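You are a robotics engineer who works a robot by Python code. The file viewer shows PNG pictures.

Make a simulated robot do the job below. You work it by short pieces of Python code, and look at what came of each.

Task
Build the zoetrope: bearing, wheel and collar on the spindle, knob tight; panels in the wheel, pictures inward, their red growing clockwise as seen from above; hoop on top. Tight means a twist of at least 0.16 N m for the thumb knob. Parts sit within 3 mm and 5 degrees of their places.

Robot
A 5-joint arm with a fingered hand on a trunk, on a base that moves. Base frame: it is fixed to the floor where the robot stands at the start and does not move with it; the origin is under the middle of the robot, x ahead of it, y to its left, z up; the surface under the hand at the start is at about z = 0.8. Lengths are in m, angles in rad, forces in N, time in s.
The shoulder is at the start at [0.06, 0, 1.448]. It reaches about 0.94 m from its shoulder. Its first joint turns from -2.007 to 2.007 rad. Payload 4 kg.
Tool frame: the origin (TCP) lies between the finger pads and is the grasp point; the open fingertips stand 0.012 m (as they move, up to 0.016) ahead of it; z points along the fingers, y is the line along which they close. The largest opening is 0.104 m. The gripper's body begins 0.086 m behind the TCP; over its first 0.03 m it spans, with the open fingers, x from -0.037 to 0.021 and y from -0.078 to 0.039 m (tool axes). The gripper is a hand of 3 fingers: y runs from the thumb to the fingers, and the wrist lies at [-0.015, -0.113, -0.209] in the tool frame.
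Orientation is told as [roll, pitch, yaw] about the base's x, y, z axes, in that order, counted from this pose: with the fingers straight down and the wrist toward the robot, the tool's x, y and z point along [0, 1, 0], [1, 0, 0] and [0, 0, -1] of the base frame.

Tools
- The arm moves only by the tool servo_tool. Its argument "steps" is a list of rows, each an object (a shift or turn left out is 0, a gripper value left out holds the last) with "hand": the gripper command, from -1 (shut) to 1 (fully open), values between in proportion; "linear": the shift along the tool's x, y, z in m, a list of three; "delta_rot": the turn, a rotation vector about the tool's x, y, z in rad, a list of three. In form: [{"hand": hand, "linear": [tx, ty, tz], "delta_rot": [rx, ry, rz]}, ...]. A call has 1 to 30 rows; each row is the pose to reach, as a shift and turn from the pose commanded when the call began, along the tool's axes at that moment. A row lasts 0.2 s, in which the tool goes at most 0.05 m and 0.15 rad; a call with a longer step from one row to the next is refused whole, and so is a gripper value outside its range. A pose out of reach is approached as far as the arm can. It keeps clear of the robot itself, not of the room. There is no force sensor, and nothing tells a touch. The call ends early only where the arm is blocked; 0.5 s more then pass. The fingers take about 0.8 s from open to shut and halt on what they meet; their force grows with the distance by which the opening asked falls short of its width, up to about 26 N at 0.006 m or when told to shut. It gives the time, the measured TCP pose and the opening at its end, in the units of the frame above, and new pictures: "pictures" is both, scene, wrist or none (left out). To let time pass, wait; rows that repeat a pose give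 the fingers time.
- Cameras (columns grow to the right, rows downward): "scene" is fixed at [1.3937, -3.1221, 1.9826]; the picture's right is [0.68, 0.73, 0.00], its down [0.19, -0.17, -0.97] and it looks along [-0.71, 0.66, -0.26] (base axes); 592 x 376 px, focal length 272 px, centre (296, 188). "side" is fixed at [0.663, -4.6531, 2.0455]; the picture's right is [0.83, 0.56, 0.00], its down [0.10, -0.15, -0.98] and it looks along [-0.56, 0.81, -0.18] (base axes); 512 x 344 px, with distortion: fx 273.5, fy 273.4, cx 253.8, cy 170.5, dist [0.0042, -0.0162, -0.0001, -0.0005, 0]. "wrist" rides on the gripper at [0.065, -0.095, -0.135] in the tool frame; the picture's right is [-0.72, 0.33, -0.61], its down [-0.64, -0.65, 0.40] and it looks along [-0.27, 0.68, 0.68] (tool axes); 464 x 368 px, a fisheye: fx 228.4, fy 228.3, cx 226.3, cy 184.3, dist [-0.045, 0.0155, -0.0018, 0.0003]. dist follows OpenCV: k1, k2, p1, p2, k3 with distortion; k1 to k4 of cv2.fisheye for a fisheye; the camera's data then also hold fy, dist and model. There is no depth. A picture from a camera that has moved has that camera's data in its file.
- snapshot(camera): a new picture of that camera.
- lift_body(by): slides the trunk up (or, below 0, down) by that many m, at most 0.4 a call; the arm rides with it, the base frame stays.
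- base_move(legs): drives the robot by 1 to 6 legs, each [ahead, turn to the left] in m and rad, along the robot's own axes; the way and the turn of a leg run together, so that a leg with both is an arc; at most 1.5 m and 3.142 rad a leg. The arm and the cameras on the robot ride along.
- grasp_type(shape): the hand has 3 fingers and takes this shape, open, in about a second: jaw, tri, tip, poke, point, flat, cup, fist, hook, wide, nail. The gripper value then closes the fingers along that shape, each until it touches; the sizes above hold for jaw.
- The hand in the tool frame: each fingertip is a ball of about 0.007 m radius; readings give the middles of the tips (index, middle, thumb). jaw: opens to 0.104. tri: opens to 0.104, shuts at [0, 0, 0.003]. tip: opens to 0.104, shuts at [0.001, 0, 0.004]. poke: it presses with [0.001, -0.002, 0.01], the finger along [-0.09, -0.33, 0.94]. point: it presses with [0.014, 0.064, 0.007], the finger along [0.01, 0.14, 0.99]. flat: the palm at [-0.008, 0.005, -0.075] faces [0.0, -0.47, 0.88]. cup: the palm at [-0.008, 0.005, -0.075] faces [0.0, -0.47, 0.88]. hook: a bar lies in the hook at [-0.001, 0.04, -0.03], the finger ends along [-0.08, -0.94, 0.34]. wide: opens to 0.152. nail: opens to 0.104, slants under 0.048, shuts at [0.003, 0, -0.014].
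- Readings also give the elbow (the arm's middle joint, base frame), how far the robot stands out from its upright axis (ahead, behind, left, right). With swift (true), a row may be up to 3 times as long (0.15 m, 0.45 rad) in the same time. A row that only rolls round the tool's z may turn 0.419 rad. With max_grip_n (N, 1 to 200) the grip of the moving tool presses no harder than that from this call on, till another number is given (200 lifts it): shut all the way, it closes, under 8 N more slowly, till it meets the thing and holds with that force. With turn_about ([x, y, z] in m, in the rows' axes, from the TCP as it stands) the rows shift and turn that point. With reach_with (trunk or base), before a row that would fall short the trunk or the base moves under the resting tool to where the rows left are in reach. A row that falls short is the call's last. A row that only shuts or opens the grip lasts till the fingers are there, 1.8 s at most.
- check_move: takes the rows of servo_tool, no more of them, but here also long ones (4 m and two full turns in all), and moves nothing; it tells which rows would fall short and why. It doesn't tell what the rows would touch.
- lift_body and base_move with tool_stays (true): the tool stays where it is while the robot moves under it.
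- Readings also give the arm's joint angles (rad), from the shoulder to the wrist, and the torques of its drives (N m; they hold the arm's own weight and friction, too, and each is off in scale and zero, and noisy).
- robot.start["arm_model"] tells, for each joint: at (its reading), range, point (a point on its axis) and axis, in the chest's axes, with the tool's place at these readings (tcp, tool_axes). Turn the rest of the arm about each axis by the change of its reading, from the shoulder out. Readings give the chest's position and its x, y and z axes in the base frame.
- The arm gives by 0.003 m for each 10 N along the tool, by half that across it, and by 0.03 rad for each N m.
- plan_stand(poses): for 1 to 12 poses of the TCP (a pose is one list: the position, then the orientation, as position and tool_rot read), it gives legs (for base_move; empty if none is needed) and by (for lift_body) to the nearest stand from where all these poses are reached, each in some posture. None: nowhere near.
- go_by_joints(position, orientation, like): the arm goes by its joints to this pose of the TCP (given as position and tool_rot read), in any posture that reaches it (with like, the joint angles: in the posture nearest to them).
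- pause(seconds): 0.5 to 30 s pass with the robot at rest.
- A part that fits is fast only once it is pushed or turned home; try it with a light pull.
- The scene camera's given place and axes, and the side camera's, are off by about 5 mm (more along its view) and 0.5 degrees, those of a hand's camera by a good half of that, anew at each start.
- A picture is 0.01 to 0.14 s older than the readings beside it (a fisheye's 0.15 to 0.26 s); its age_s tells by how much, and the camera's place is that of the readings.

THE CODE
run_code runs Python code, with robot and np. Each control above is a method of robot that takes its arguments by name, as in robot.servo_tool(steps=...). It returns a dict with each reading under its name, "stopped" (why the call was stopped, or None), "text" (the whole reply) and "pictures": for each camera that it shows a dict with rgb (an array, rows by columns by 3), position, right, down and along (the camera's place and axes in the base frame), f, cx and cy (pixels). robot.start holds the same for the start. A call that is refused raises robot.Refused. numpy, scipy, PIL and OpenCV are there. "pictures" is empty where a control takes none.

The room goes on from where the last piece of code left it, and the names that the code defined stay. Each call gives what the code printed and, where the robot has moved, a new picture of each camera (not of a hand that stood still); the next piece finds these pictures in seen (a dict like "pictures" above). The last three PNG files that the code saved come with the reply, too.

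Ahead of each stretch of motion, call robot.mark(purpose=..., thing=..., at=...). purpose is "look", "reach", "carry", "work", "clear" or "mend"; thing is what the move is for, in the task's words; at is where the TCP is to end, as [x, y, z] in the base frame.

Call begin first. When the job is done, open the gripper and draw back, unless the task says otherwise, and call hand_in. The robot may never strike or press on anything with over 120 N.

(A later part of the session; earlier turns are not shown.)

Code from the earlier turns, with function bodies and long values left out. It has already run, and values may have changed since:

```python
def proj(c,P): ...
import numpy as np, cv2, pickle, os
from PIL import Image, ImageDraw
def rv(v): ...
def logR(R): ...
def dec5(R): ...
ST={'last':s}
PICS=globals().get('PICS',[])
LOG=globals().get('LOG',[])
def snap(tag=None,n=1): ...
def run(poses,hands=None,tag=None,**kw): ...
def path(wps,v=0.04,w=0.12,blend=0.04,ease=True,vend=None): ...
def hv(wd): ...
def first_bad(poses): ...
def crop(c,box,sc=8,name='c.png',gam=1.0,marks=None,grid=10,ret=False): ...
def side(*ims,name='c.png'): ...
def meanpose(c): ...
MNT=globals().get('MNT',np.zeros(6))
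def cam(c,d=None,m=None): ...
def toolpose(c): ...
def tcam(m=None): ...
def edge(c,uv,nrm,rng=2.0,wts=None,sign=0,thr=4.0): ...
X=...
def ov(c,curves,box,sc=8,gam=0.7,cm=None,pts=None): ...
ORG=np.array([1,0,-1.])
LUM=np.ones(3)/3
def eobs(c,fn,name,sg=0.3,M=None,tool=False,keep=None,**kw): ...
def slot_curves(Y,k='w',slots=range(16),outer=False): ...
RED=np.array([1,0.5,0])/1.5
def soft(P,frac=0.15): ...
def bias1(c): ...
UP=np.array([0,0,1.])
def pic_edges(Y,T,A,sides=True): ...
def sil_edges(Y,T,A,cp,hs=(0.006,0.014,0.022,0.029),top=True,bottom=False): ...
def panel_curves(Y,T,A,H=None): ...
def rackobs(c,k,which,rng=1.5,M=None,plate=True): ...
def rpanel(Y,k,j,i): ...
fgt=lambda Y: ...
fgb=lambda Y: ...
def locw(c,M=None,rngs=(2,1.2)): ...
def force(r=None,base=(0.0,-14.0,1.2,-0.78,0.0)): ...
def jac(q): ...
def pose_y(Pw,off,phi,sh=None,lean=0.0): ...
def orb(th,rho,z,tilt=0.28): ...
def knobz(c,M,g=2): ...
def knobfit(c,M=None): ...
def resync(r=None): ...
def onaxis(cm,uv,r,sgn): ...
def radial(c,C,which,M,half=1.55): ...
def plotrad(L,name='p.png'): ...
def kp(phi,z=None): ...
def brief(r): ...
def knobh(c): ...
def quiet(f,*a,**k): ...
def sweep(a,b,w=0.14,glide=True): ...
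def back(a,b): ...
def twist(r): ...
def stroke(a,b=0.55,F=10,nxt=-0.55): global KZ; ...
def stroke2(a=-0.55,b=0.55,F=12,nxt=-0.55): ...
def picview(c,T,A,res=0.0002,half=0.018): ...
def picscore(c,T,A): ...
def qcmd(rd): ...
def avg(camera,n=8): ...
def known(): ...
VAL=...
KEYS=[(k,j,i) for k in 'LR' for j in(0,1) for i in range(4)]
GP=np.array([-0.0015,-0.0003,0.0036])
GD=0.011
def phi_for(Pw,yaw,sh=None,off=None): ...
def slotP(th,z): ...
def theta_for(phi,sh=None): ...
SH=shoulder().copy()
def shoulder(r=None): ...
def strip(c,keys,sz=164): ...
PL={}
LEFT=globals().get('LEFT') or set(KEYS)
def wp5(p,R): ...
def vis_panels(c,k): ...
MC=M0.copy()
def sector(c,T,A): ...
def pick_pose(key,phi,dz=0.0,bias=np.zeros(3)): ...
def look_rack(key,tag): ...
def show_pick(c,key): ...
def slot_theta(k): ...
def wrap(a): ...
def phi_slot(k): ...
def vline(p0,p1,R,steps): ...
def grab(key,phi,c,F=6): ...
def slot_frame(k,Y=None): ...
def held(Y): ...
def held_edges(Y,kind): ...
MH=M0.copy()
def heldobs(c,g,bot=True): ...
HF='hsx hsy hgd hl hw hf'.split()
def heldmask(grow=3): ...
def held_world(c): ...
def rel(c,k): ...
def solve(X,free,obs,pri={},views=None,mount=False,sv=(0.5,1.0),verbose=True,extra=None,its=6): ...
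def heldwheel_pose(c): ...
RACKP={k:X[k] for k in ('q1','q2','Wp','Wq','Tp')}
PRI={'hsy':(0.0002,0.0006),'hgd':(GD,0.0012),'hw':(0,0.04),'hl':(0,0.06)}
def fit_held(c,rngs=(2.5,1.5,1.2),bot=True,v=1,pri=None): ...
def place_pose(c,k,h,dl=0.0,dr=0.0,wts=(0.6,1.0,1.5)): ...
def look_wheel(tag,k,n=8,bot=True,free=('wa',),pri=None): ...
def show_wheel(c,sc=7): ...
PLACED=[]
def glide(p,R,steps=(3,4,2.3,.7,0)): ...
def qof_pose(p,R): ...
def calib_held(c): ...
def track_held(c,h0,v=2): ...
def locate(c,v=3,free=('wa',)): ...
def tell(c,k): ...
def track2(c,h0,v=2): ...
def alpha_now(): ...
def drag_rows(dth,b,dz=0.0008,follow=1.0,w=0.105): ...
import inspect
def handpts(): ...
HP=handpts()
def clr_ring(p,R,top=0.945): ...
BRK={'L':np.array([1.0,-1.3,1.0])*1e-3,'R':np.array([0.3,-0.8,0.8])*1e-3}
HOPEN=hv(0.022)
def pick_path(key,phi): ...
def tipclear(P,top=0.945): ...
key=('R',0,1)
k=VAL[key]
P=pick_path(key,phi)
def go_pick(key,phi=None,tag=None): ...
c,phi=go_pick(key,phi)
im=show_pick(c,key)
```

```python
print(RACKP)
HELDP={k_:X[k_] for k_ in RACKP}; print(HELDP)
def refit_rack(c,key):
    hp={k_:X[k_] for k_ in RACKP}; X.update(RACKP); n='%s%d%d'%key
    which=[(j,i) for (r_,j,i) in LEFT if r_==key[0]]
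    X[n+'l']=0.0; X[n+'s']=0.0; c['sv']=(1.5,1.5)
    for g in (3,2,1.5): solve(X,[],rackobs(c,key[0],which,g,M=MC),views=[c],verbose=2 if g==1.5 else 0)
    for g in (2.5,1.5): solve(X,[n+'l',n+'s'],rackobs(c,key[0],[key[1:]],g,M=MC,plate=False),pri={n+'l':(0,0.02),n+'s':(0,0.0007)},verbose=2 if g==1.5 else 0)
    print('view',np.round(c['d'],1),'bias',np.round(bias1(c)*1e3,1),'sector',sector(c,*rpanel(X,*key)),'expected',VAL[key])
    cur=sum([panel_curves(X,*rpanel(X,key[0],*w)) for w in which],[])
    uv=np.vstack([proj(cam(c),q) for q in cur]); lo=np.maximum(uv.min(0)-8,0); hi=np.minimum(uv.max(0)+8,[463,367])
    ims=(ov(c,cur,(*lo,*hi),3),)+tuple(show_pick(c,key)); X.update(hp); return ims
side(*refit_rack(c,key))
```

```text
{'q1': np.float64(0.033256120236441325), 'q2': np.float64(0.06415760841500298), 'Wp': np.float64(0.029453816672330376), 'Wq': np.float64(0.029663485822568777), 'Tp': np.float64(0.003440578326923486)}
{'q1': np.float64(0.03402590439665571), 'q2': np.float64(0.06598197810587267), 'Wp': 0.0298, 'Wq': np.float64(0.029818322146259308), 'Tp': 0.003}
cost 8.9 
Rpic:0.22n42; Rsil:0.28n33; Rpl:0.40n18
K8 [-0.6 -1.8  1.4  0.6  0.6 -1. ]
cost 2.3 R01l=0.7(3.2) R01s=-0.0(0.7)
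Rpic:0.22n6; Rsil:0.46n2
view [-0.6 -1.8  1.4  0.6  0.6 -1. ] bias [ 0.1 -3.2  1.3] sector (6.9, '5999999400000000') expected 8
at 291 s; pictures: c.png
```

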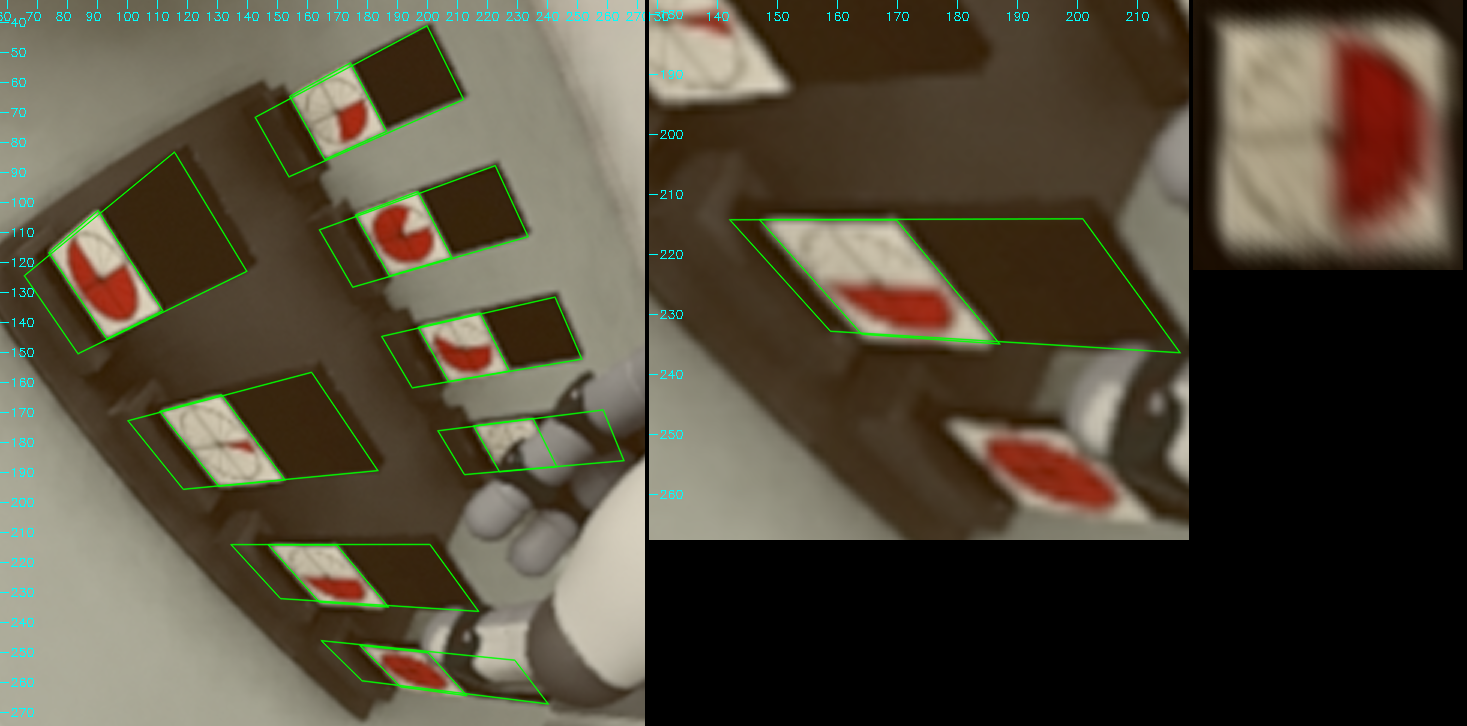

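```python
BWH={'L':np.array([0.3,-1.5,0.8])*1e-3,'R':np.array([0.3,-1.0,0.8])*1e-3}
def carry_path(key,phi,h=0.016):
    k=VAL[key]; S_,As=slot_frame(k); p0=ST['p'].copy(); R0_=ST['R'].copy(); _,t0,r0=dec5(R0_)
    p1,R1,_=pose_y(S_+UP*(h+X['Hp']-GD-0.001)+As[:,1]*0.0007-BWH[key[0]],GP,phi); _,t1,r1=dec5(R1)
    P0=vline(p0,p0+UP*0.022,R0_,[3,7,12]); sv=dict(ST); ST['p']=P0[-1][0]
    try:
        zc=1.04; C=np.array([X['sx'],X['sy']]); us=np.linspace(0,1,60); d=np.linalg.norm((p0[:2]+us[:,None]*(p1-p0)[:2])-C,axis=1)
        u=us[np.nonzero(d<0.15)[0][0]]; a=np.r_[p0[:2],1.0]; b=np.r_[(p0+(p1-p0)*u)[:2],zc]; e=np.r_[p1[:2],zc]
        wps=[(a,t0,r0)]+([(b,t0+(t1-t0)*u,r0+(r1-r0)*u)] if 0.1<u<0.85 else [])+[(e,t1,r1),(p1,t1,r1)]
        P=soft(path(wps,v=0.036,blend=0.022))
    finally: ST.update(sv)
    return P0+P+[P[-1]]
def footclear(P,k):
    """least gap between the carried panel and what stands on the table (mm)"""
    obs=[]
    for q in PLACED:
        S_,As=slot_frame(q); obs.append((S_,As,0.9455))
    for key_ in LEFT:
        if VAL[key_]!=k: T,A=rpanel(X,*key_); obs.append((T,A,0.892))
    T,A=held(X); loc=np.array([T+A[:,0]*s_*0.015-A[:,2]*z for s_ in (-1,0,1) for z in (0.0845,0.07,0.05,0.03)]); best=(9,None)
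    for n_,((pa,Ra),(pb,Rb)) in enumerate(zip(P[:-1],P[1:])):
        for u in (0,.25,.5,.75):
            W=pa+(pb-pa)*u+loc@(Ra@rv(logR(Ra.T@Rb)*u)).T
            for S_,As,top in obs:
                q=(W-S_)@As; g=np.sqrt(np.maximum(abs(q[:,0])-0.015,0)**2+np.maximum(abs(q[:,1])-0.003,0)**2+np.maximum(W[:,2]-top,0)**2).min()
                best=min(best,(g,n_))
            g=np.hypot(np.maximum(np.hypot(W[:,0]-X['sx'],W[:,1]-X['sy'])-0.016,0),np.maximum(W[:,2]-0.918,0)).min(); best=min(best,(g,n_))
    return round(best[0]*1e3,1),best[1]
def init_held(phi): X.update(hsx=0.0,hsy=0.0,hgd=GD,hl=0.02,hw=0.03,hf=phi)
init_held(phi)
sv=dict(ST); ST['p'],ST['R']=pick_pose(key,phi,0,bias1(c)*[1,1,.7]); P=carry_path(key,phi); ST.update(sv)
for p,R in P: print(np.round(p,3),np.round(dec5(R),2))
print(len(P),footclear(P,k))
```

```text
[ 0.37  -0.132  0.884] [-0.16  0.12 -0.68]
[ 0.37  -0.132  0.891] [-0.16  0.12 -0.68]
[ 0.37  -0.132  0.903] [-0.16  0.12 -0.68]
[ 0.37  -0.132  0.921] [-0.16  0.12 -0.68]
[ 0.37  -0.132  0.952] [-0.16  0.12 -0.68]
[ 0.37  -0.131  0.986] [-0.16  0.12 -0.68]
[ 0.369 -0.106  1.005] [-0.12  0.12 -0.68]
[ 0.367 -0.073  1.013] [-0.06  0.12 -0.68]
[ 0.366 -0.039  1.02 ] [-0.    0.12 -0.68]
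[ 0.365 -0.006  1.027] [ 0.06  0.12 -0.68]
[0.363 0.027 1.034] [ 0.11  0.12 -0.68]
[0.362 0.061 1.039] [ 0.17  0.12 -0.68]
[0.36  0.095 1.04 ] [ 0.23  0.12 -0.68]
[0.359 0.129 1.04 ] [ 0.29  0.12 -0.68]
[0.357 0.163 1.04 ] [ 0.34  0.12 -0.68]
[0.356 0.197 1.04 ] [ 0.4   0.12 -0.68]
[0.355 0.231 1.04 ] [ 0.45  0.12 -0.68]
[0.353 0.265 1.039] [ 0.5   0.12 -0.68]
[0.353 0.279 1.012] [ 0.52  0.12 -0.68]
[0.353 0.279 0.98 ] [ 0.52  0.12 -0.68]
[0.353 0.279 0.966] [ 0.52  0.12 -0.68]
[0.353 0.279 0.963] [ 0.52  0.12 -0.68]
[0.353 0.279 0.963] [ 0.52  0.12 -0.68]
23 (np.float64(5.9), 17)
at 291 s; pictures: none, as the robot has not moved
```

```python
def carry_path(key,phi,h=0.016):
    k=VAL[key]; S_,As=slot_frame(k); p0=ST['p'].copy(); R0_=ST['R'].copy(); _,t0,r0=dec5(R0_)
    p1,R1,_=pose_y(S_+UP*(h+X['Hp']-GD-0.001)+As[:,1]*0.0007-BWH[key[0]],GP,phi); _,t1,r1=dec5(R1)
    P0=vline(p0,p0+UP*0.022,R0_,[3,7,12]); sv=dict(ST); ST['p']=P0[-1][0]
    try:
        zc=1.042; C=np.array([X['sx'],X['sy']]); us=np.linspace(0,1,60); d=np.linalg.norm((p0[:2]+us[:,None]*(p1-p0)[:2])-C,axis=1)
        u=us[np.nonzero(d<0.15)[0][0]]; a=np.r_[p0[:2],1.0]; b=np.r_[(p0+(p1-p0)*u)[:2],zc]; e=np.r_[p1[:2],zc-0.003]
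        wps=[(a,t0,r0)]+([(b,t0+(t1-t0)*u,r0+(r1-r0)*u)] if 0.1<u<0.85 else [])+[(e,t1,r1)]
        P=path(wps,v=0.04,blend=0.025)
    finally: ST.update(sv)
    P[-1]=(P[-1][0]+(P[-2][0]-P[-1][0])*[.2,.2,0],P[-1][1])
    return P0+P+vline(e,p1,R1,[12,24,24,13,3,0])
r=grab(key,phi,c); print(r['stopped'],r['grip_width'],r['fingertips'])
P=carry_path(key,phi); fc=footclear(P,k); print(len(P),fc); assert fc[0]>5
robot.mark(purpose='carry',thing='panel',at=[float(v) for v in P[-1][0]-UP*0.03])
r=run(P); print(r['stopped'],r['grip_width'],r['fingertips']); LEFT.discard(key)
c=snap('H8',6); h0=calib_held(c); locate(c); tell(c,k); print(alpha_now()); side(*show_wheel(c))
```

```text
None 0.0005 [[0.0071, 0.0053, 0.005], [-0.0116, 0.0068, 0.0035], [0.0003, -0.0096, 0.003]]
23 (np.float64(9.3), 21)
None 0.0005 [[0.0058, 0.0052, 0.0037], [-0.0116, 0.0068, 0.0035], [0.0003, -0.0096, 0.003]]
cost 9.2 hsx=-1.1(0.5) hsy=-0.6(0.5) hgd=9.6(0.8) hl=61.3(11.4) hw=-16.3(16.4) hf=-403.4(14.6) q1=33.6(0.5) q2=65.0(0.7) Wq=29.8(0.6)
pic:0.30n15; side:0.21n9
cost 7.1 wa=1836.2(2.0)
H8 [-0.2 -0.6  1.9  0.3 -0.8 -0.2]
foot left,out,up [-6.  -3.4 15. ] yaw,lean,tip [-1.1  3.4  3. ] bias [ 1.3 -0.3  1.9]
240.20588247617036
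at 299 s; pictures: scene, wrist, side, c.png
```

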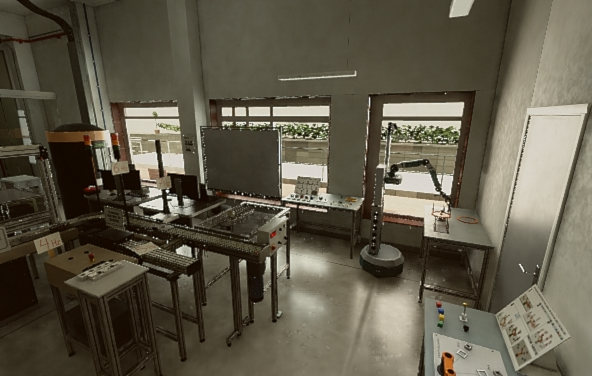

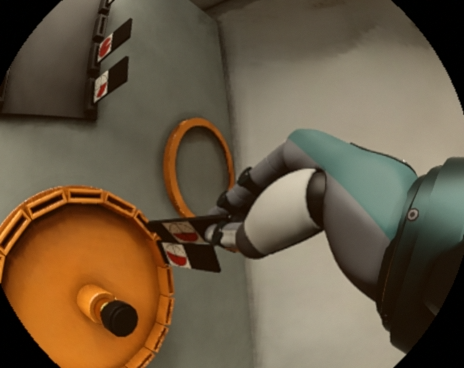

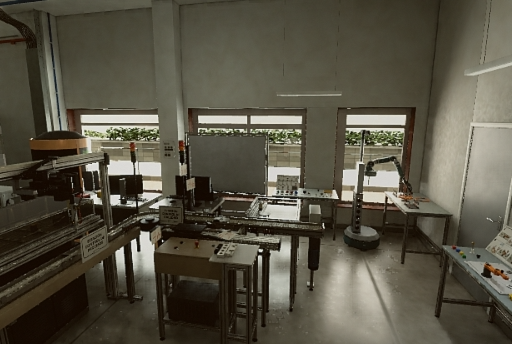

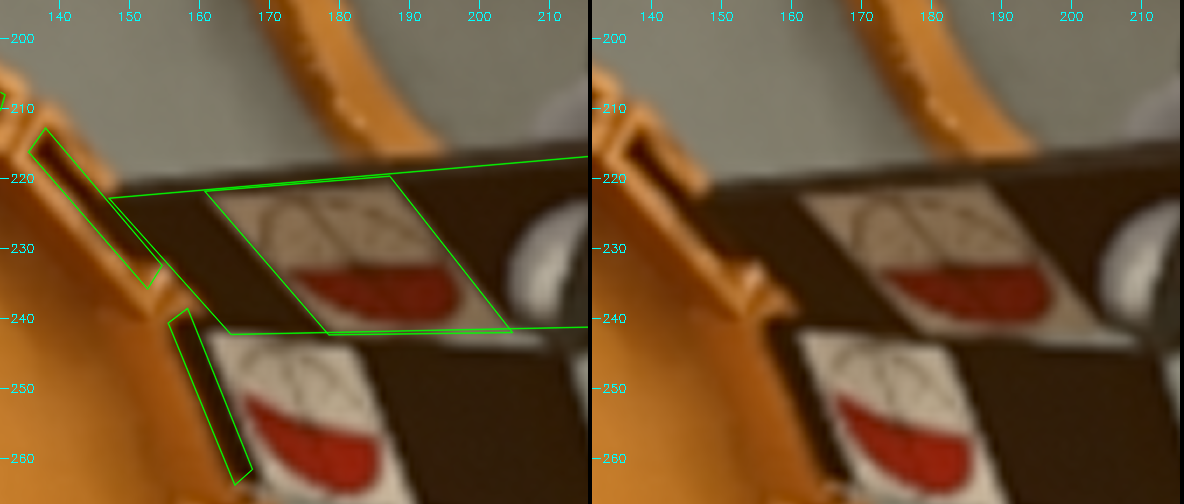

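```python
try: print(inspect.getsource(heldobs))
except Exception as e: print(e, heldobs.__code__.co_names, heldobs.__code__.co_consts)
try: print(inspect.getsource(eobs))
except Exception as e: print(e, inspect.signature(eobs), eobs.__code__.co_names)
print(RED,LUM,ORG)
uv=proj(tcam(),held(X)[0]-held(X)[1][:,2]*0.05); box=(135,205,245,255)
T,A=held(X); p,R=toolpose(c); ob=heldobs(c,1.5)
a=ov(c,panel_curves(X,p+R@T,R@A),box,12,gam=.55,pts=[o[3] for o in ob]); b=crop(c,box,12,gam=.5,ret=True)
Image.fromarray(np.vstack([a,b])).save('c.png')
```

```text
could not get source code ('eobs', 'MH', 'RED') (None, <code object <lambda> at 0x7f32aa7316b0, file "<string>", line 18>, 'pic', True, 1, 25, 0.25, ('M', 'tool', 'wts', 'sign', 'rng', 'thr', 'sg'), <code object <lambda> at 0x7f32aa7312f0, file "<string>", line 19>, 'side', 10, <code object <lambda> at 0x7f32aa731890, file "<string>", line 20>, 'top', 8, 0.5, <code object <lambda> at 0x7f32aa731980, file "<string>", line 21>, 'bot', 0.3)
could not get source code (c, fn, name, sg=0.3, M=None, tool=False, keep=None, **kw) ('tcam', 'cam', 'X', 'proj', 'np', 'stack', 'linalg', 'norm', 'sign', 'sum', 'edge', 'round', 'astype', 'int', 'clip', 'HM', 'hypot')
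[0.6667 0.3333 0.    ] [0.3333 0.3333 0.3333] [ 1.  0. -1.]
at 299 s; pictures: c.png
```

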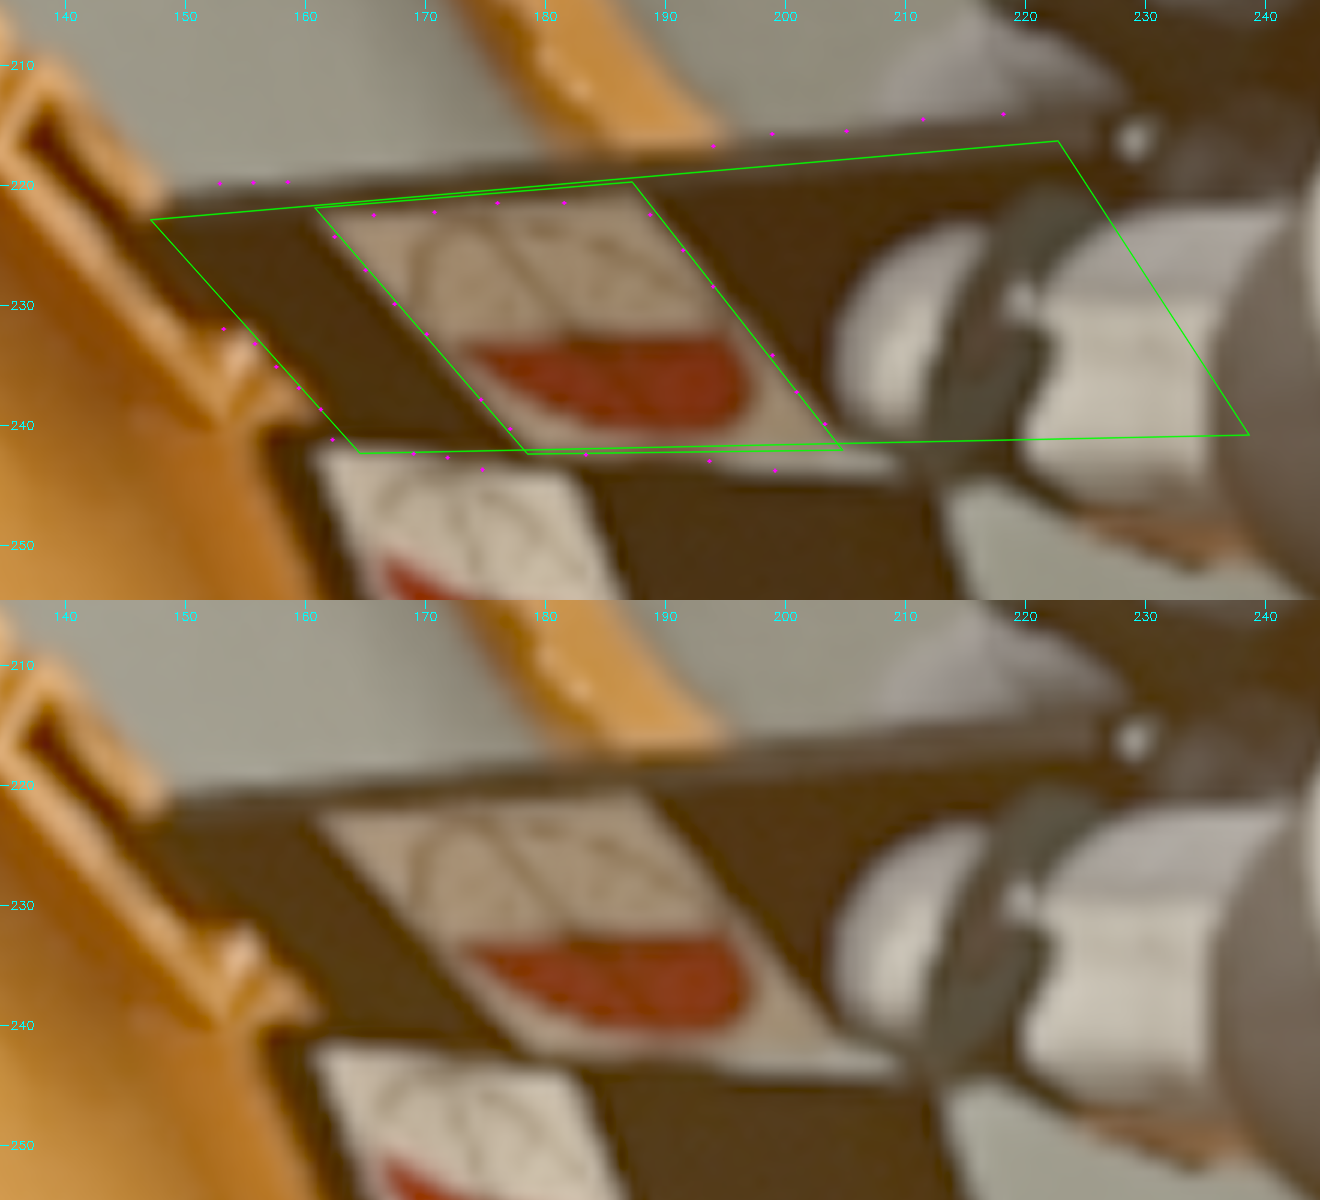

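```python
import time; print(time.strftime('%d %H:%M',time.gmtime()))
print(type(LOG),len(LOG)); 
for l in LOG[-4:]: print(type(l), (l['position'],l['tool_rot']) if isinstance(l,dict) and 'position' in l else str(l)[:600])
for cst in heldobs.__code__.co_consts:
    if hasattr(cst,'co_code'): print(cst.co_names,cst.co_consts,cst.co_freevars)
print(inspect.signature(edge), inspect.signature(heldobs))
o=pic_edges(X,*held(X)); print(type(o),[np.shape(q) for q in o])
o=sil_edges(X,*held(X),tcam()['position']); print(type(o),[np.shape(q) for q in o])
print(c['read'].keys(), c['mp'] if 'mp' in c else None, PICS['K8']['read']['cmd'][0], toolpose(PICS['K8'])[0], PICS['K8']['read']['position'])
print([ (o[1],np.shape(o[3]),o[4],o[5]) for o in heldobs(c,1.5)])
```

```text
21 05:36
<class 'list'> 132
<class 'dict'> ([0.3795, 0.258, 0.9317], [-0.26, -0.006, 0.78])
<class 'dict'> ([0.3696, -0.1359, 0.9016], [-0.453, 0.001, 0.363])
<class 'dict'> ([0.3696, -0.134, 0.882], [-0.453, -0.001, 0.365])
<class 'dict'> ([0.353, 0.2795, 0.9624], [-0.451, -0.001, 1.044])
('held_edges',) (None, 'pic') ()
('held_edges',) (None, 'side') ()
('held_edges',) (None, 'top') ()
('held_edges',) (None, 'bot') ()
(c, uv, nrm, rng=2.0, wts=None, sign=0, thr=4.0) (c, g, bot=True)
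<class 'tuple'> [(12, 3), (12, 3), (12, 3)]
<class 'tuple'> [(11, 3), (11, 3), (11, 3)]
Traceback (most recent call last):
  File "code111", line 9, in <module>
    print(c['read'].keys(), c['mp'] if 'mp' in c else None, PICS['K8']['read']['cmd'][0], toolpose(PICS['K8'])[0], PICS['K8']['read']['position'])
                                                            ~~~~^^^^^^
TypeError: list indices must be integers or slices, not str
at 299 s; pictures: none, as the robot has not moved
```

```python
def getpic(tag): return [q for q in PICS if q.get('tag')==tag][-1]
k8=getpic('K8'); print(k8['read']['cmd'][0], toolpose(k8)[0], k8['read']['position'], k8.get('mp'))
pg=np.array(LOG[-2]['position'])+toolpose(k8)[0]-np.array(k8['read']['position']); Rg=pick_pose(key,phi)[1]
T_,A_=rpanel(X,*key); print('pinch in panel axes',np.round((pg+Rg@GP-T_)@A_*1e3,1))
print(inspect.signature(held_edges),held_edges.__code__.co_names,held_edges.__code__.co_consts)
for w in ('pic','side','top','bot'):
    o=held_edges(X,w); T,A=held(X); print(w,np.round((o[0]-T)@A*1e3,1).tolist())
print([ (o[1],np.shape(o[3]),o[4],o[5]) for o in heldobs(c,1.5)])
import dis; dis.dis(eobs)
```

```text
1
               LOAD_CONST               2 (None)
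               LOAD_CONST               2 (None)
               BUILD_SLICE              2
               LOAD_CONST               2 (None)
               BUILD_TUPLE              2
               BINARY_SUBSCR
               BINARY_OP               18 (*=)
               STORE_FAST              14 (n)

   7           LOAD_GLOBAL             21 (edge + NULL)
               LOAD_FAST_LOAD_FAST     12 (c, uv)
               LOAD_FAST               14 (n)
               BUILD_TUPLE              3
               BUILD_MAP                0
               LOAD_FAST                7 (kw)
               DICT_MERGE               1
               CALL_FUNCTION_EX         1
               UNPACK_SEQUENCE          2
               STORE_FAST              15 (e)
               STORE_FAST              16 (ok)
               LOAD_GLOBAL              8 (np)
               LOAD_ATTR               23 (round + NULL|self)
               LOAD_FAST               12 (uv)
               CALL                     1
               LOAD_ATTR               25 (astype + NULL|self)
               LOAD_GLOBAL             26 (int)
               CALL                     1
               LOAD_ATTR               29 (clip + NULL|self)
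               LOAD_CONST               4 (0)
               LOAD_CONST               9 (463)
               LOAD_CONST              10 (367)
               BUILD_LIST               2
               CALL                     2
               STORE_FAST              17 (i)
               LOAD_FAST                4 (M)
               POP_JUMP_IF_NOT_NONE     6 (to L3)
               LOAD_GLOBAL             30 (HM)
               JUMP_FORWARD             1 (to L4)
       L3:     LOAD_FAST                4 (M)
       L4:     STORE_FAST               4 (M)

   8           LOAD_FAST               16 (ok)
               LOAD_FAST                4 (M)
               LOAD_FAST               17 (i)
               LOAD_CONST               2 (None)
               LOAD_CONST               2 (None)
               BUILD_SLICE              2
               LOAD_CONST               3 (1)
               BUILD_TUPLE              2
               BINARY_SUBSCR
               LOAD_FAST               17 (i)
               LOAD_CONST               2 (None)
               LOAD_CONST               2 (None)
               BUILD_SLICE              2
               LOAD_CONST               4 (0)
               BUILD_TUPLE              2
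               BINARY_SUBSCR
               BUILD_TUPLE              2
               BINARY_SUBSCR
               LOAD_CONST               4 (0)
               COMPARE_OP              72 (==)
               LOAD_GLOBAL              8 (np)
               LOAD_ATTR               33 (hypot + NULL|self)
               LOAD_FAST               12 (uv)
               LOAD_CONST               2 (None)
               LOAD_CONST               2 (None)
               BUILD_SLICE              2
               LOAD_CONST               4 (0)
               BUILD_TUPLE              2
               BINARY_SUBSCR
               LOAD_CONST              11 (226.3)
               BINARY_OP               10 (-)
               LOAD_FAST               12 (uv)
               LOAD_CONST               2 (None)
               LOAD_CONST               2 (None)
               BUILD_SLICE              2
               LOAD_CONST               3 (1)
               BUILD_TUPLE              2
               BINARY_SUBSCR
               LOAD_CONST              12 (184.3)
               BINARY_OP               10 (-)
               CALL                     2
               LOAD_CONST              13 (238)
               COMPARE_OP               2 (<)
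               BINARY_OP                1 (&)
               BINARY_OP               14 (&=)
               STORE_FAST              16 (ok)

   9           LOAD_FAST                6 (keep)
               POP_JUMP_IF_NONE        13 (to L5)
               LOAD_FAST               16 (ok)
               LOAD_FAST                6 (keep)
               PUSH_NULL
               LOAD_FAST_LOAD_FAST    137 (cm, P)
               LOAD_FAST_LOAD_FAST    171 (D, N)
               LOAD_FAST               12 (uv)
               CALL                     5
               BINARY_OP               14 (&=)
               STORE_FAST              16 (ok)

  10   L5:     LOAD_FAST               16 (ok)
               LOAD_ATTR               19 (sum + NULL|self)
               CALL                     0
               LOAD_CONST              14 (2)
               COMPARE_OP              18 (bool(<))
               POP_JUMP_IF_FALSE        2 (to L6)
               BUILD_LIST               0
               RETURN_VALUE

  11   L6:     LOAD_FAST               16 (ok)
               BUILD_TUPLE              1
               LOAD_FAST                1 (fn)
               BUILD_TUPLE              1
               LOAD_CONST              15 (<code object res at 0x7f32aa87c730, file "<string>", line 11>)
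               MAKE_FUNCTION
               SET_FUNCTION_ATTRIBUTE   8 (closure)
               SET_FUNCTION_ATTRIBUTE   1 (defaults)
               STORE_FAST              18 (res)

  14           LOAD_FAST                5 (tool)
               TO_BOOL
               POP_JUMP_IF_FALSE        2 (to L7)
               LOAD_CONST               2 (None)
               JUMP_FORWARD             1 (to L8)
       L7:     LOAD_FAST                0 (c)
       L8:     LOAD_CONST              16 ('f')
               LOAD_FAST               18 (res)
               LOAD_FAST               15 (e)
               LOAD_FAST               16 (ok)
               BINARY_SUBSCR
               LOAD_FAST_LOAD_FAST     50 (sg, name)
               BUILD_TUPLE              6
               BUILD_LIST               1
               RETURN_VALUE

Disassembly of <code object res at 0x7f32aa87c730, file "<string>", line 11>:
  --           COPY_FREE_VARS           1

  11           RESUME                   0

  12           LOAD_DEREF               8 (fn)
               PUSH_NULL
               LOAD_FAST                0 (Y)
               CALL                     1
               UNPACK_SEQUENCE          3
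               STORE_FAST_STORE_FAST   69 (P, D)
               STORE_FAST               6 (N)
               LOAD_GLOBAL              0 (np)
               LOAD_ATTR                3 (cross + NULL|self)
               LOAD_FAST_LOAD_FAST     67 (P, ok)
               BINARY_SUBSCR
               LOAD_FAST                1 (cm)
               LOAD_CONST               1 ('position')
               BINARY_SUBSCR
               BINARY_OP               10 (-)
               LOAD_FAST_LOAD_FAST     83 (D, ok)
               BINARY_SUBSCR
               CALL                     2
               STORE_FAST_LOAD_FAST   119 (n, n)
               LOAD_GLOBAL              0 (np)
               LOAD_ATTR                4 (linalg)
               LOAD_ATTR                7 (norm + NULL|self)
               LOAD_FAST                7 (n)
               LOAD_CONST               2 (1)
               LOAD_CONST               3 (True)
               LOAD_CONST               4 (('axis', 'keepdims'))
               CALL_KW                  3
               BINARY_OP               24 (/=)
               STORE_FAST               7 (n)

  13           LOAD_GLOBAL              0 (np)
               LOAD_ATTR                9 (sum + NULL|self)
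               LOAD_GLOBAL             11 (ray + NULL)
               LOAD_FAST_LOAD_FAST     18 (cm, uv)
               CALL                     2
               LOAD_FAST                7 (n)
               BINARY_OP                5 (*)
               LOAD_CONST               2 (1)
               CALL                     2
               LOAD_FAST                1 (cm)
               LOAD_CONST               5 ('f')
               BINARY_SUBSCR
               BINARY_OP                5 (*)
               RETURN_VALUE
at 299 s; pictures: none, as the robot has not moved
```

```python
print(k8['read']['cmd'][0], toolpose(k8)[0], k8['read']['position'], k8.get('mp'))
print('pinch in panel axes',np.round((pg+Rg@GP-T_)@A_*1e3,1))
for w in ('pic','side','top','bot'):
    o=held_edges(X,w); T,A=held(X); print(w,np.round((o[0]-T)@A*1e3,1).tolist(), np.round(o[2]@A,1).tolist())
print([ (o[1],np.shape(o[3]),o[4],o[5]) for o in heldobs(c,1.5)])
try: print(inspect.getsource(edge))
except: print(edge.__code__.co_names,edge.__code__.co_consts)
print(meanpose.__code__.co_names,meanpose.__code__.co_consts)
```

```text
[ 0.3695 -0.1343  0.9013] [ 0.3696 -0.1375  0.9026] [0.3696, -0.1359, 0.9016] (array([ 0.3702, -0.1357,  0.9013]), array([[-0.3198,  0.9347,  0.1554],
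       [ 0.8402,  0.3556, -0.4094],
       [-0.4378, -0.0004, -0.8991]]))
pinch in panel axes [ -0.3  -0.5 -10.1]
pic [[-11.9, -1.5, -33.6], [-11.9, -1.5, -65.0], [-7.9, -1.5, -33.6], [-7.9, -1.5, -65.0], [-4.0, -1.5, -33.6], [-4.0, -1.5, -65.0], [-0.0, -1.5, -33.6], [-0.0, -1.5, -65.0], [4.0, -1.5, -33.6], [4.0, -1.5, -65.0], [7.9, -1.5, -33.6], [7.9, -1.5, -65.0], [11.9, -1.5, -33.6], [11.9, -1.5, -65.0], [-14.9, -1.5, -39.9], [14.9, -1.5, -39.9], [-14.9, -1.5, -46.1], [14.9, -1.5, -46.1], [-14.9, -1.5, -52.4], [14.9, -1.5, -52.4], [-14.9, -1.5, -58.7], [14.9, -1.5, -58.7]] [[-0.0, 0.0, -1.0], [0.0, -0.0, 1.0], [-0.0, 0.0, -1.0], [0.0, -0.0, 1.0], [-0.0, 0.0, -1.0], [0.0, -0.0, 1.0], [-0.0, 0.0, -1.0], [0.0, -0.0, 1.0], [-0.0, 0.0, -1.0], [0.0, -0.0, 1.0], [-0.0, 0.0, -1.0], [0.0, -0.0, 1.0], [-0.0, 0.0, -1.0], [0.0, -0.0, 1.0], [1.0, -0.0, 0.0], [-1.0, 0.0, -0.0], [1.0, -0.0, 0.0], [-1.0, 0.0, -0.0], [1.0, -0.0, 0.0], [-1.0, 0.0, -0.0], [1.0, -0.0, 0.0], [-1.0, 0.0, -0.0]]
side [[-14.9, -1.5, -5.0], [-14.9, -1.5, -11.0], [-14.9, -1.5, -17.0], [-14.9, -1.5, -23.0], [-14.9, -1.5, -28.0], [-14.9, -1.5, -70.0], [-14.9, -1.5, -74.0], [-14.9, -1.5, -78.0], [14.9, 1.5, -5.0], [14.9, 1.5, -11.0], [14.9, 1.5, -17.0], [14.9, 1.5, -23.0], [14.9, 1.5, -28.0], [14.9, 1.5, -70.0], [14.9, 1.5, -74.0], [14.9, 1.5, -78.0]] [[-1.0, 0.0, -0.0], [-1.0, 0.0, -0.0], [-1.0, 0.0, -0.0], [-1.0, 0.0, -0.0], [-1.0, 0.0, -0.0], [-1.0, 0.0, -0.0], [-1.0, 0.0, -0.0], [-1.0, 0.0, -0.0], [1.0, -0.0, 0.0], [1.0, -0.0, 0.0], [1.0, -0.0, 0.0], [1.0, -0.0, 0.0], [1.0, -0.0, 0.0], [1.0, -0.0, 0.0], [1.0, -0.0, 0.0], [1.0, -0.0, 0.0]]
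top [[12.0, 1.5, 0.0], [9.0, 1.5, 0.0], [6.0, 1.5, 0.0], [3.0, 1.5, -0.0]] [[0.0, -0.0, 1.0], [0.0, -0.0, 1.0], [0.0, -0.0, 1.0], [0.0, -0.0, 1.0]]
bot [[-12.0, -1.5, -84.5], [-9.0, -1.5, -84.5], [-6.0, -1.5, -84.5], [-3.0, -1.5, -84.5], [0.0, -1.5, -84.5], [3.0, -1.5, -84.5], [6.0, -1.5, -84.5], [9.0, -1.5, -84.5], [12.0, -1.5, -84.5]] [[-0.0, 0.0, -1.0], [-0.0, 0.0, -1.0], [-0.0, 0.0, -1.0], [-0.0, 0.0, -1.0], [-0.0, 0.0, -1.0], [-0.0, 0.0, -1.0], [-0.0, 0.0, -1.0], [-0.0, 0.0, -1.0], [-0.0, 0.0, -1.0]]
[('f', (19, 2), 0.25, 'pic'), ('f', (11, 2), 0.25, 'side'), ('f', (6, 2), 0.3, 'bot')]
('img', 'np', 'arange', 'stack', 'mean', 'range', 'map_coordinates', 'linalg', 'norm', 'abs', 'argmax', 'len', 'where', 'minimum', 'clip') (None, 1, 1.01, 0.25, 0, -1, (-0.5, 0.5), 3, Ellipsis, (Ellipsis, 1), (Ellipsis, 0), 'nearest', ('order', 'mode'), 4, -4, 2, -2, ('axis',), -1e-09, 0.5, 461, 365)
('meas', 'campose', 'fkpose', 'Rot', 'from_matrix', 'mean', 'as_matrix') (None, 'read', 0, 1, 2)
at 299 s; pictures: none, as the robot has not moved
```

```python
def held_sel(Y,w):
    o=held_edges(Y,'pic'); idx=list(range(14))+[15,17,19,21]
    return tuple(q[idx] for q in o)
def heldobs(c,g,bot=True):
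    o=eobs(c,lambda Y:held_sel(Y,'pic'),'pic',M=MH,tool=True,wts=RED,sign=SG_PIC,rng=g,thr=12,sg=0.25)
    o+=eobs(c,lambda Y:held_edges(Y,'side'),'side',M=MH,tool=True,wts=RED,sign=SG_PIC,rng=g,thr=10,sg=0.25)
    if bot: o+=eobs(c,lambda Y:held_edges(Y,'bot'),'bot',M=MH,tool=True,wts=RED,sign=-SG_PIC*SG_BOT,rng=g,thr=10,sg=0.3)
    return o
SG_PIC=1; SG_BOT=-1
def calib_held(c,gd=GD,sgd=0.0012,v=2):
    pri=PRI|{'q1':(0.0335,0.0006),'q2':(0.0652,0.0006),'Wq':(0.0297,0.001),'hgd':(gd,sgd),'hsx':(0,0.0015),'hsy':(-0.0003,0.0008),'hw':(0,0.05),'hl':(0.02,0.06)}
    for g in (3,2,1.5,1.2): solve(X,HF+['q1','q2','Wq'],heldobs(c,g),pri=pri,verbose=v if g==1.2 else 0)
    return {k:X[k] for k in HF}
h0=calib_held(c,0.0101,0.0007); tell(c,k)
def show_held(c,sc=10):
    T,A=held(X); p,R=toolpose(c); ob=heldobs(c,1.2); uv=proj(tcam(),T-A[:,2]*0.055); box=(uv[0]-52,uv[1]-30,uv[0]+52,uv[1]+30)
    a=ov(c,panel_curves(X,p+R@T,R@A)+slot_curves(X),box,sc,gam=.6,pts=[o[3] for o in ob]); b=crop(c,box,sc,gam=.6,ret=True)
    Image.fromarray(np.vstack([a,b])).save('c.png')
show_held(c)
```

```text
cost 18.5 hsx=-0.6(0.5) hsy=-1.0(0.6) hgd=10.2(0.6) hl=63.6(6.6) hw=-23.6(11.1) hf=-407.6(7.6) q1=33.5(0.5) q2=64.8(0.3) Wq=27.9(0.5)
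pic:0.24n18; side:0.42n11; bot:0.60n6
foot left,out,up [-5.3 -4.1 15.6] yaw,lean,tip [-0.8  3.7  2.7] bias [ 1.3 -0.3  1.9]
at 299 s; pictures: c.png
```

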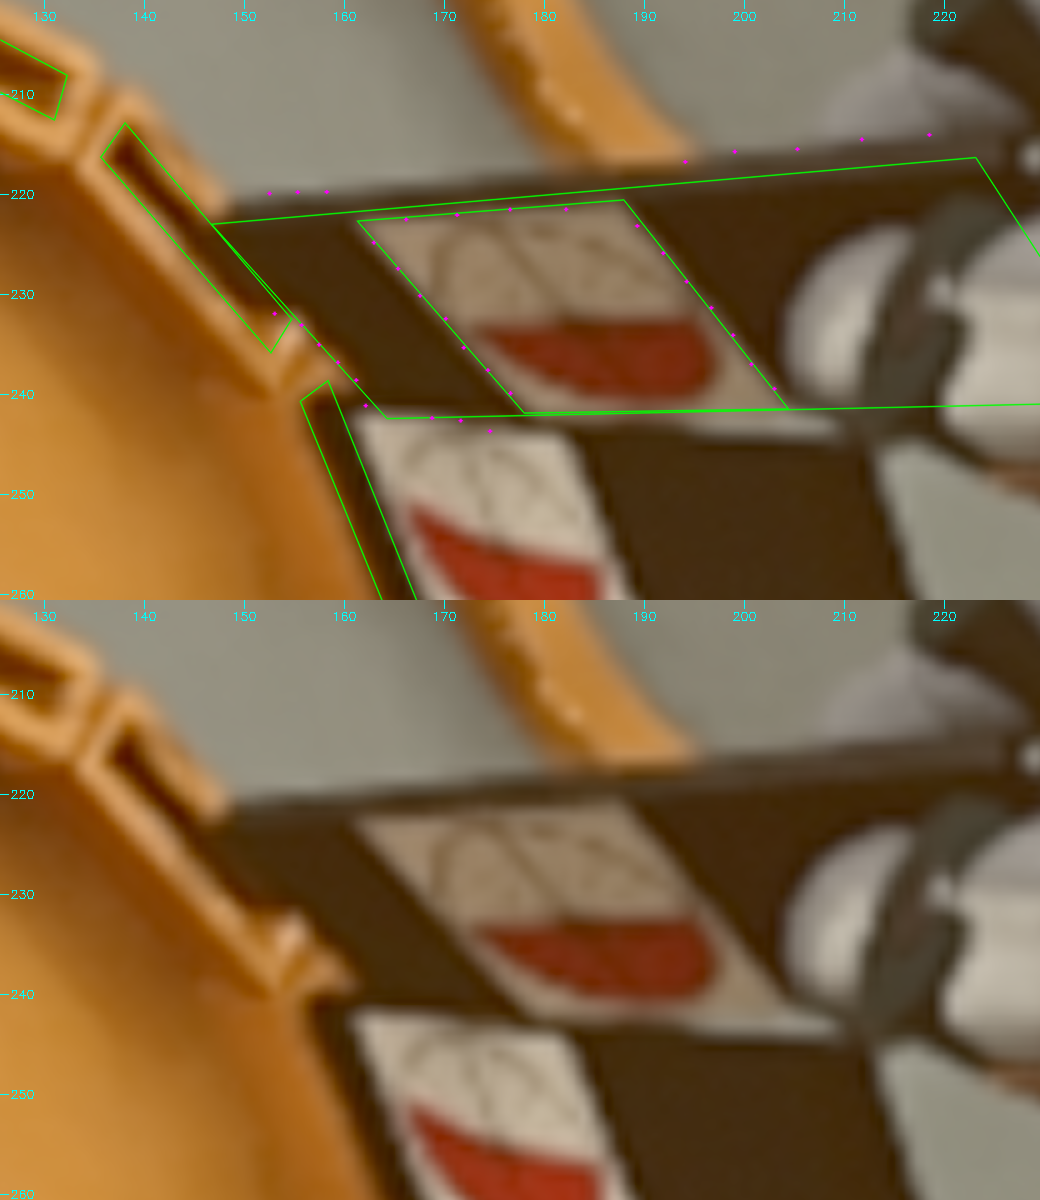

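```python
p,R,e=place_pose(c,k,0.005,0.0,0.0006); print(np.round((p-ST['p'])*1e3,1),np.round(dec5(R),3),np.round(dec5(ST['R']),3),e)
r=run(glide(p,R)); print(r['stopped'],r['fingertips'])
c=snap('J8',6); track_held(c,h0); locate(c); tell(c,k); show_held(c)
```

```text
[ -5.4   4.3 -10.5] [ 0.527  0.175 -0.672] [ 0.517  0.125 -0.682] [-0.6314  1.0045  3.8466]
None [[0.0058, 0.0052, 0.0037], [-0.0116, 0.0068, 0.0035], [0.0003, -0.0096, 0.003]]
cost 5.1 hsx=-0.6(0.3) hsy=-1.1(0.2) hgd=10.2(0.2) hl=61.6(5.2) hw=-25.5(6.1) hf=-407.0(6.4)
pic:0.25n18; side:0.17n11
cost 5.8 wa=1837.6(1.9)
J8 [-0.3 -0.2 -0.3  1.1 -0.4 -0.5]
foot left,out,up [ 0.7 -1.5  3.9] yaw,lean,tip [-0.5  1.   4. ] bias [-0.5 -1.6  0.7]
at 300 s; pictures: scene, wrist, side, c.png
```

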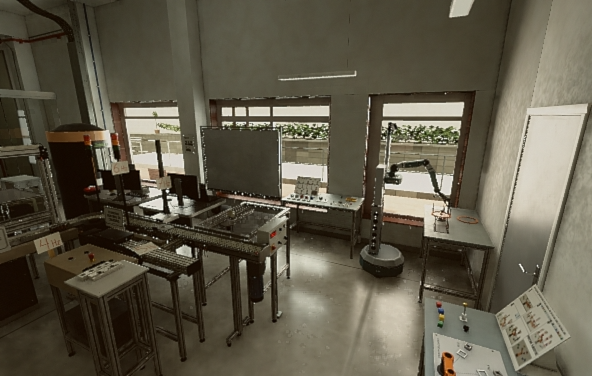

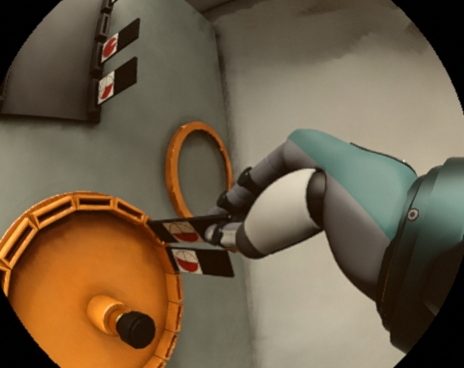

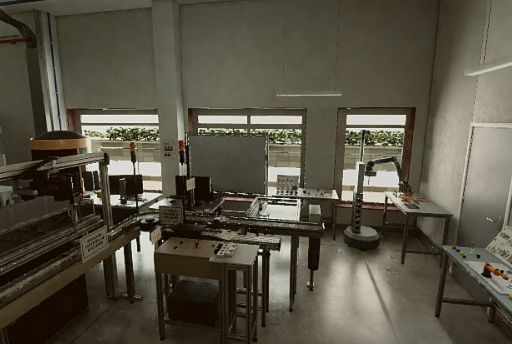

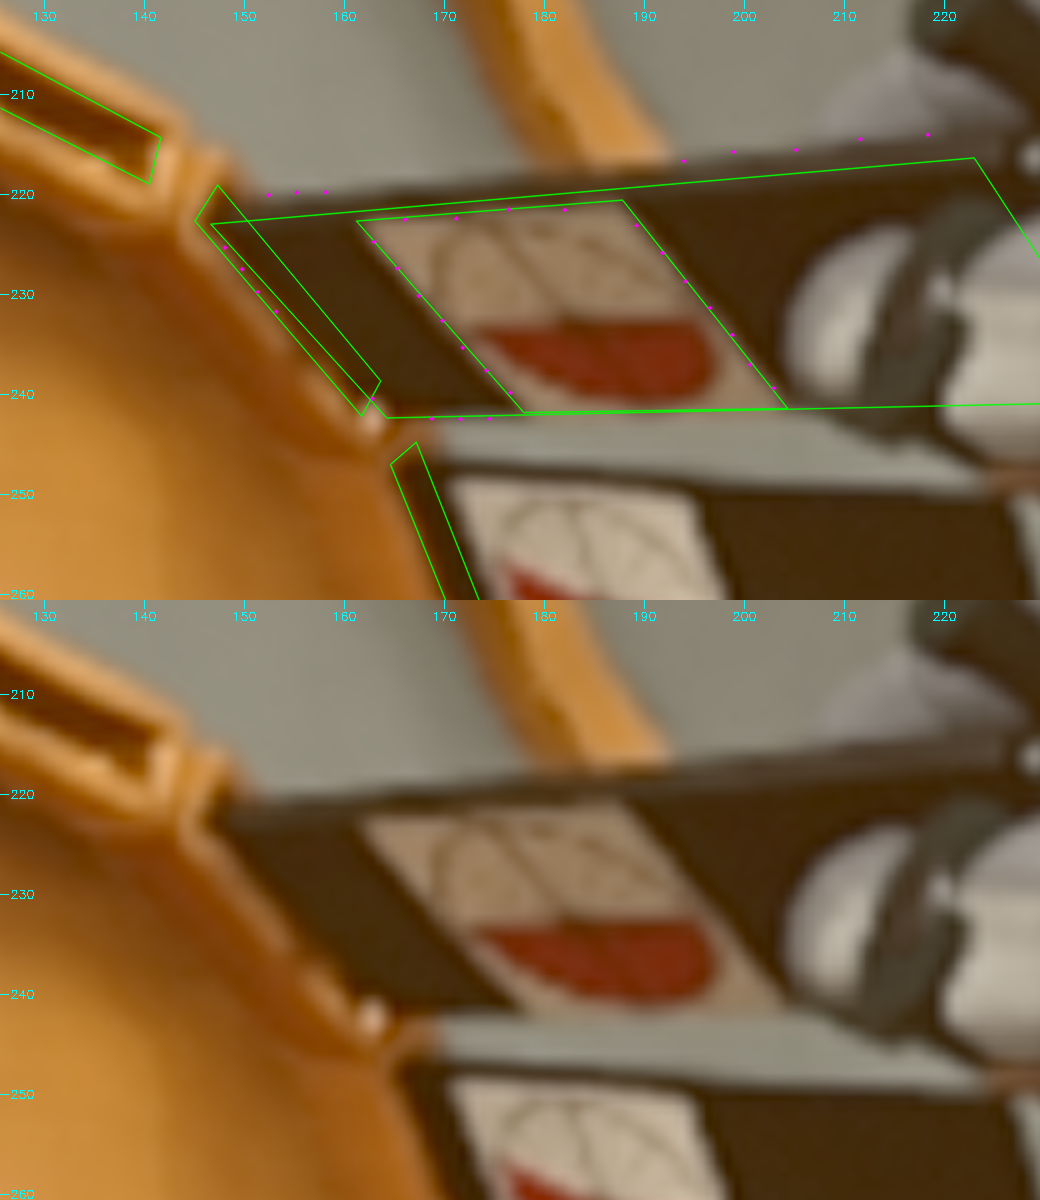

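```python
for q in PICS[-14:]:
    if q.get('mp') is not None and 'd' in q:
        pc,Rc=q['read']['cmd']; print(q['tag'],'cmd',np.round(pc,4),'mp-cmd',np.round((q['mp'][0]-pc)*1e3,1),np.round(logR(q['mp'][1]@Rc.T)*1e3,1),'d',np.round(q['d'],1))
for w in [(0.6,1,1.5),(1,1,1.5),(1,1,1),(1.5,1,1)]:
    p,R,e=place_pose(c,k,-0.015,0.0,0.0006,w); print(w,np.round((p-ST['p'])*1e3,1),np.round(dec5(R),3),e)
```

```text
h1 cmd [0.0464 0.1741 0.9715] mp-cmd [ 0.7 -0.1  0.6] [-0.2 -0.5  0.2] d [-2.3 -0.9  0.2  1.7 -2.   0.6]
i1 cmd [0.2271 0.5145 0.9033] mp-cmd [ 1.9 -2.5  1.3] [ 2.1 -0.8 -3. ] d [-0.3  0.4 -0.1  0.9  0.1 -0.1]
i4 cmd [0.4029 0.1737 0.9655] mp-cmd [-0.9 -1.1 -0.8] [ 2.9  0.8 -0.3] d [ 1.1  1.3  1.1 -0.   0.5  0.7]
i5 cmd [0.4014 0.172  0.9539] mp-cmd [ 0.8 -2.8  1. ] [-0.7  2.4  0.9] d [-0.6  0.6 -0.4  0.2  0.  -0. ]
i6 cmd [0.4026 0.174  0.9436] mp-cmd [ 0.2 -1.3  1.8] [ 2.1 -2.3 -0.1] d [-0.4  0.2 -1.1 -0.2  0.5  0.3]
i7 cmd [0.4026 0.174  0.9336] mp-cmd [ 0.  -1.5  0.8] [ 2.6 -2.  -0.2] d [ 0.7  0.3  0.2 -0.3  0.7  0.2]
i8 cmd [0.4026 0.174  0.9311] mp-cmd [ 0.3 -1.8  1.5] [ 2.6 -2.7  0.2] d [ 0.3 -0.2  0.1 -1.   0.5  0.4]
I9b cmd [0.379  0.259  0.9311] mp-cmd [ 0.9 -1.4  0.8] [ 3.8 -0.4 -2.5] d [ 0.  -0.9 -0.4 -0.5  1.1 -0.8]
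K8 cmd [ 0.3695 -0.1343  0.9013] mp-cmd [ 0.7 -1.4 -0.1] [0.8 0.7 0.5] d [-0.6 -1.8  1.4  0.6  0.6 -1. ]
H8 cmd [0.3525 0.2792 0.963 ] mp-cmd [ 1.5  0.3 -0. ] [2.4 0.5 0.3] d [-0.2 -0.6  1.9  0.3 -0.8 -0.2]
J8 cmd [0.3471 0.2835 0.9525] mp-cmd [-0.2 -1.5  1.1] [-0.2 -0.3  1.5] d [-0.3 -0.2 -0.3  1.1 -0.4 -0.5]
(0.6, 1, 1.5) [  1.7   1.4 -18.8] [ 0.527  0.174 -0.669] [-0.6242  0.9921  3.8121]
(1, 1, 1.5) [  2.4   0.7 -18.7] [ 0.525  0.172 -0.652] [-1.4117  0.8117  3.1132]
(1, 1, 1) [  3.9   0.6 -18.6] [ 0.522  0.157 -0.636] [-2.1466  1.2506  2.1044]
(1.5, 1, 1) [  4.6  -0.4 -18.6] [ 0.519  0.157 -0.615] [-3.1262  0.8121  1.3676]
at 300 s; pictures: none, as the robot has not moved
```

```python
def enter_rows(c,k,h1=-0.004,wts=(0.7,1,1.5),dr=0.0006):
    p,R,e=place_pose(c,k,h1,0.0,dr,wts); h=rel(c,k)[0][2]*1e-3; p0=ST['p']; top=np.r_[p[:2],p0[2]-max(0,h-0.0035)*0.8-0.0003]
    return [(top,R)]+vline(top,p,R,[2,3,2.3,0.7,0])
r=run(enter_rows(c,k)); print(r['stopped'],r['fingertips'])
c=snap('M8',6); track2(c,h0); locate(c); tell(c,k); show_held(c)
```

```text
None [[0.0058, 0.0052, 0.0037], [-0.0116, 0.0068, 0.0035], [0.0003, -0.0096, 0.003]]
cost 6.0 hsx=-0.4(0.4) hsy=-1.1(0.4) hgd=10.3(0.5) hl=66.3(5.9) hw=-28.5(9.1) hf=-382.8(6.9)
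pic:0.22n18; side:0.27n11
cost 5.2 wa=1837.6(1.9)
M8 [-0.4 -0.2  0.1  0.2  0.  -0.8]
foot left,out,up [-1.8  1.3 -3. ] yaw,lean,tip [-0.7  1.3  5. ] bias [ 0.3 -0.8  1.5]
at 301 s; pictures: scene, wrist, side, c.png
```

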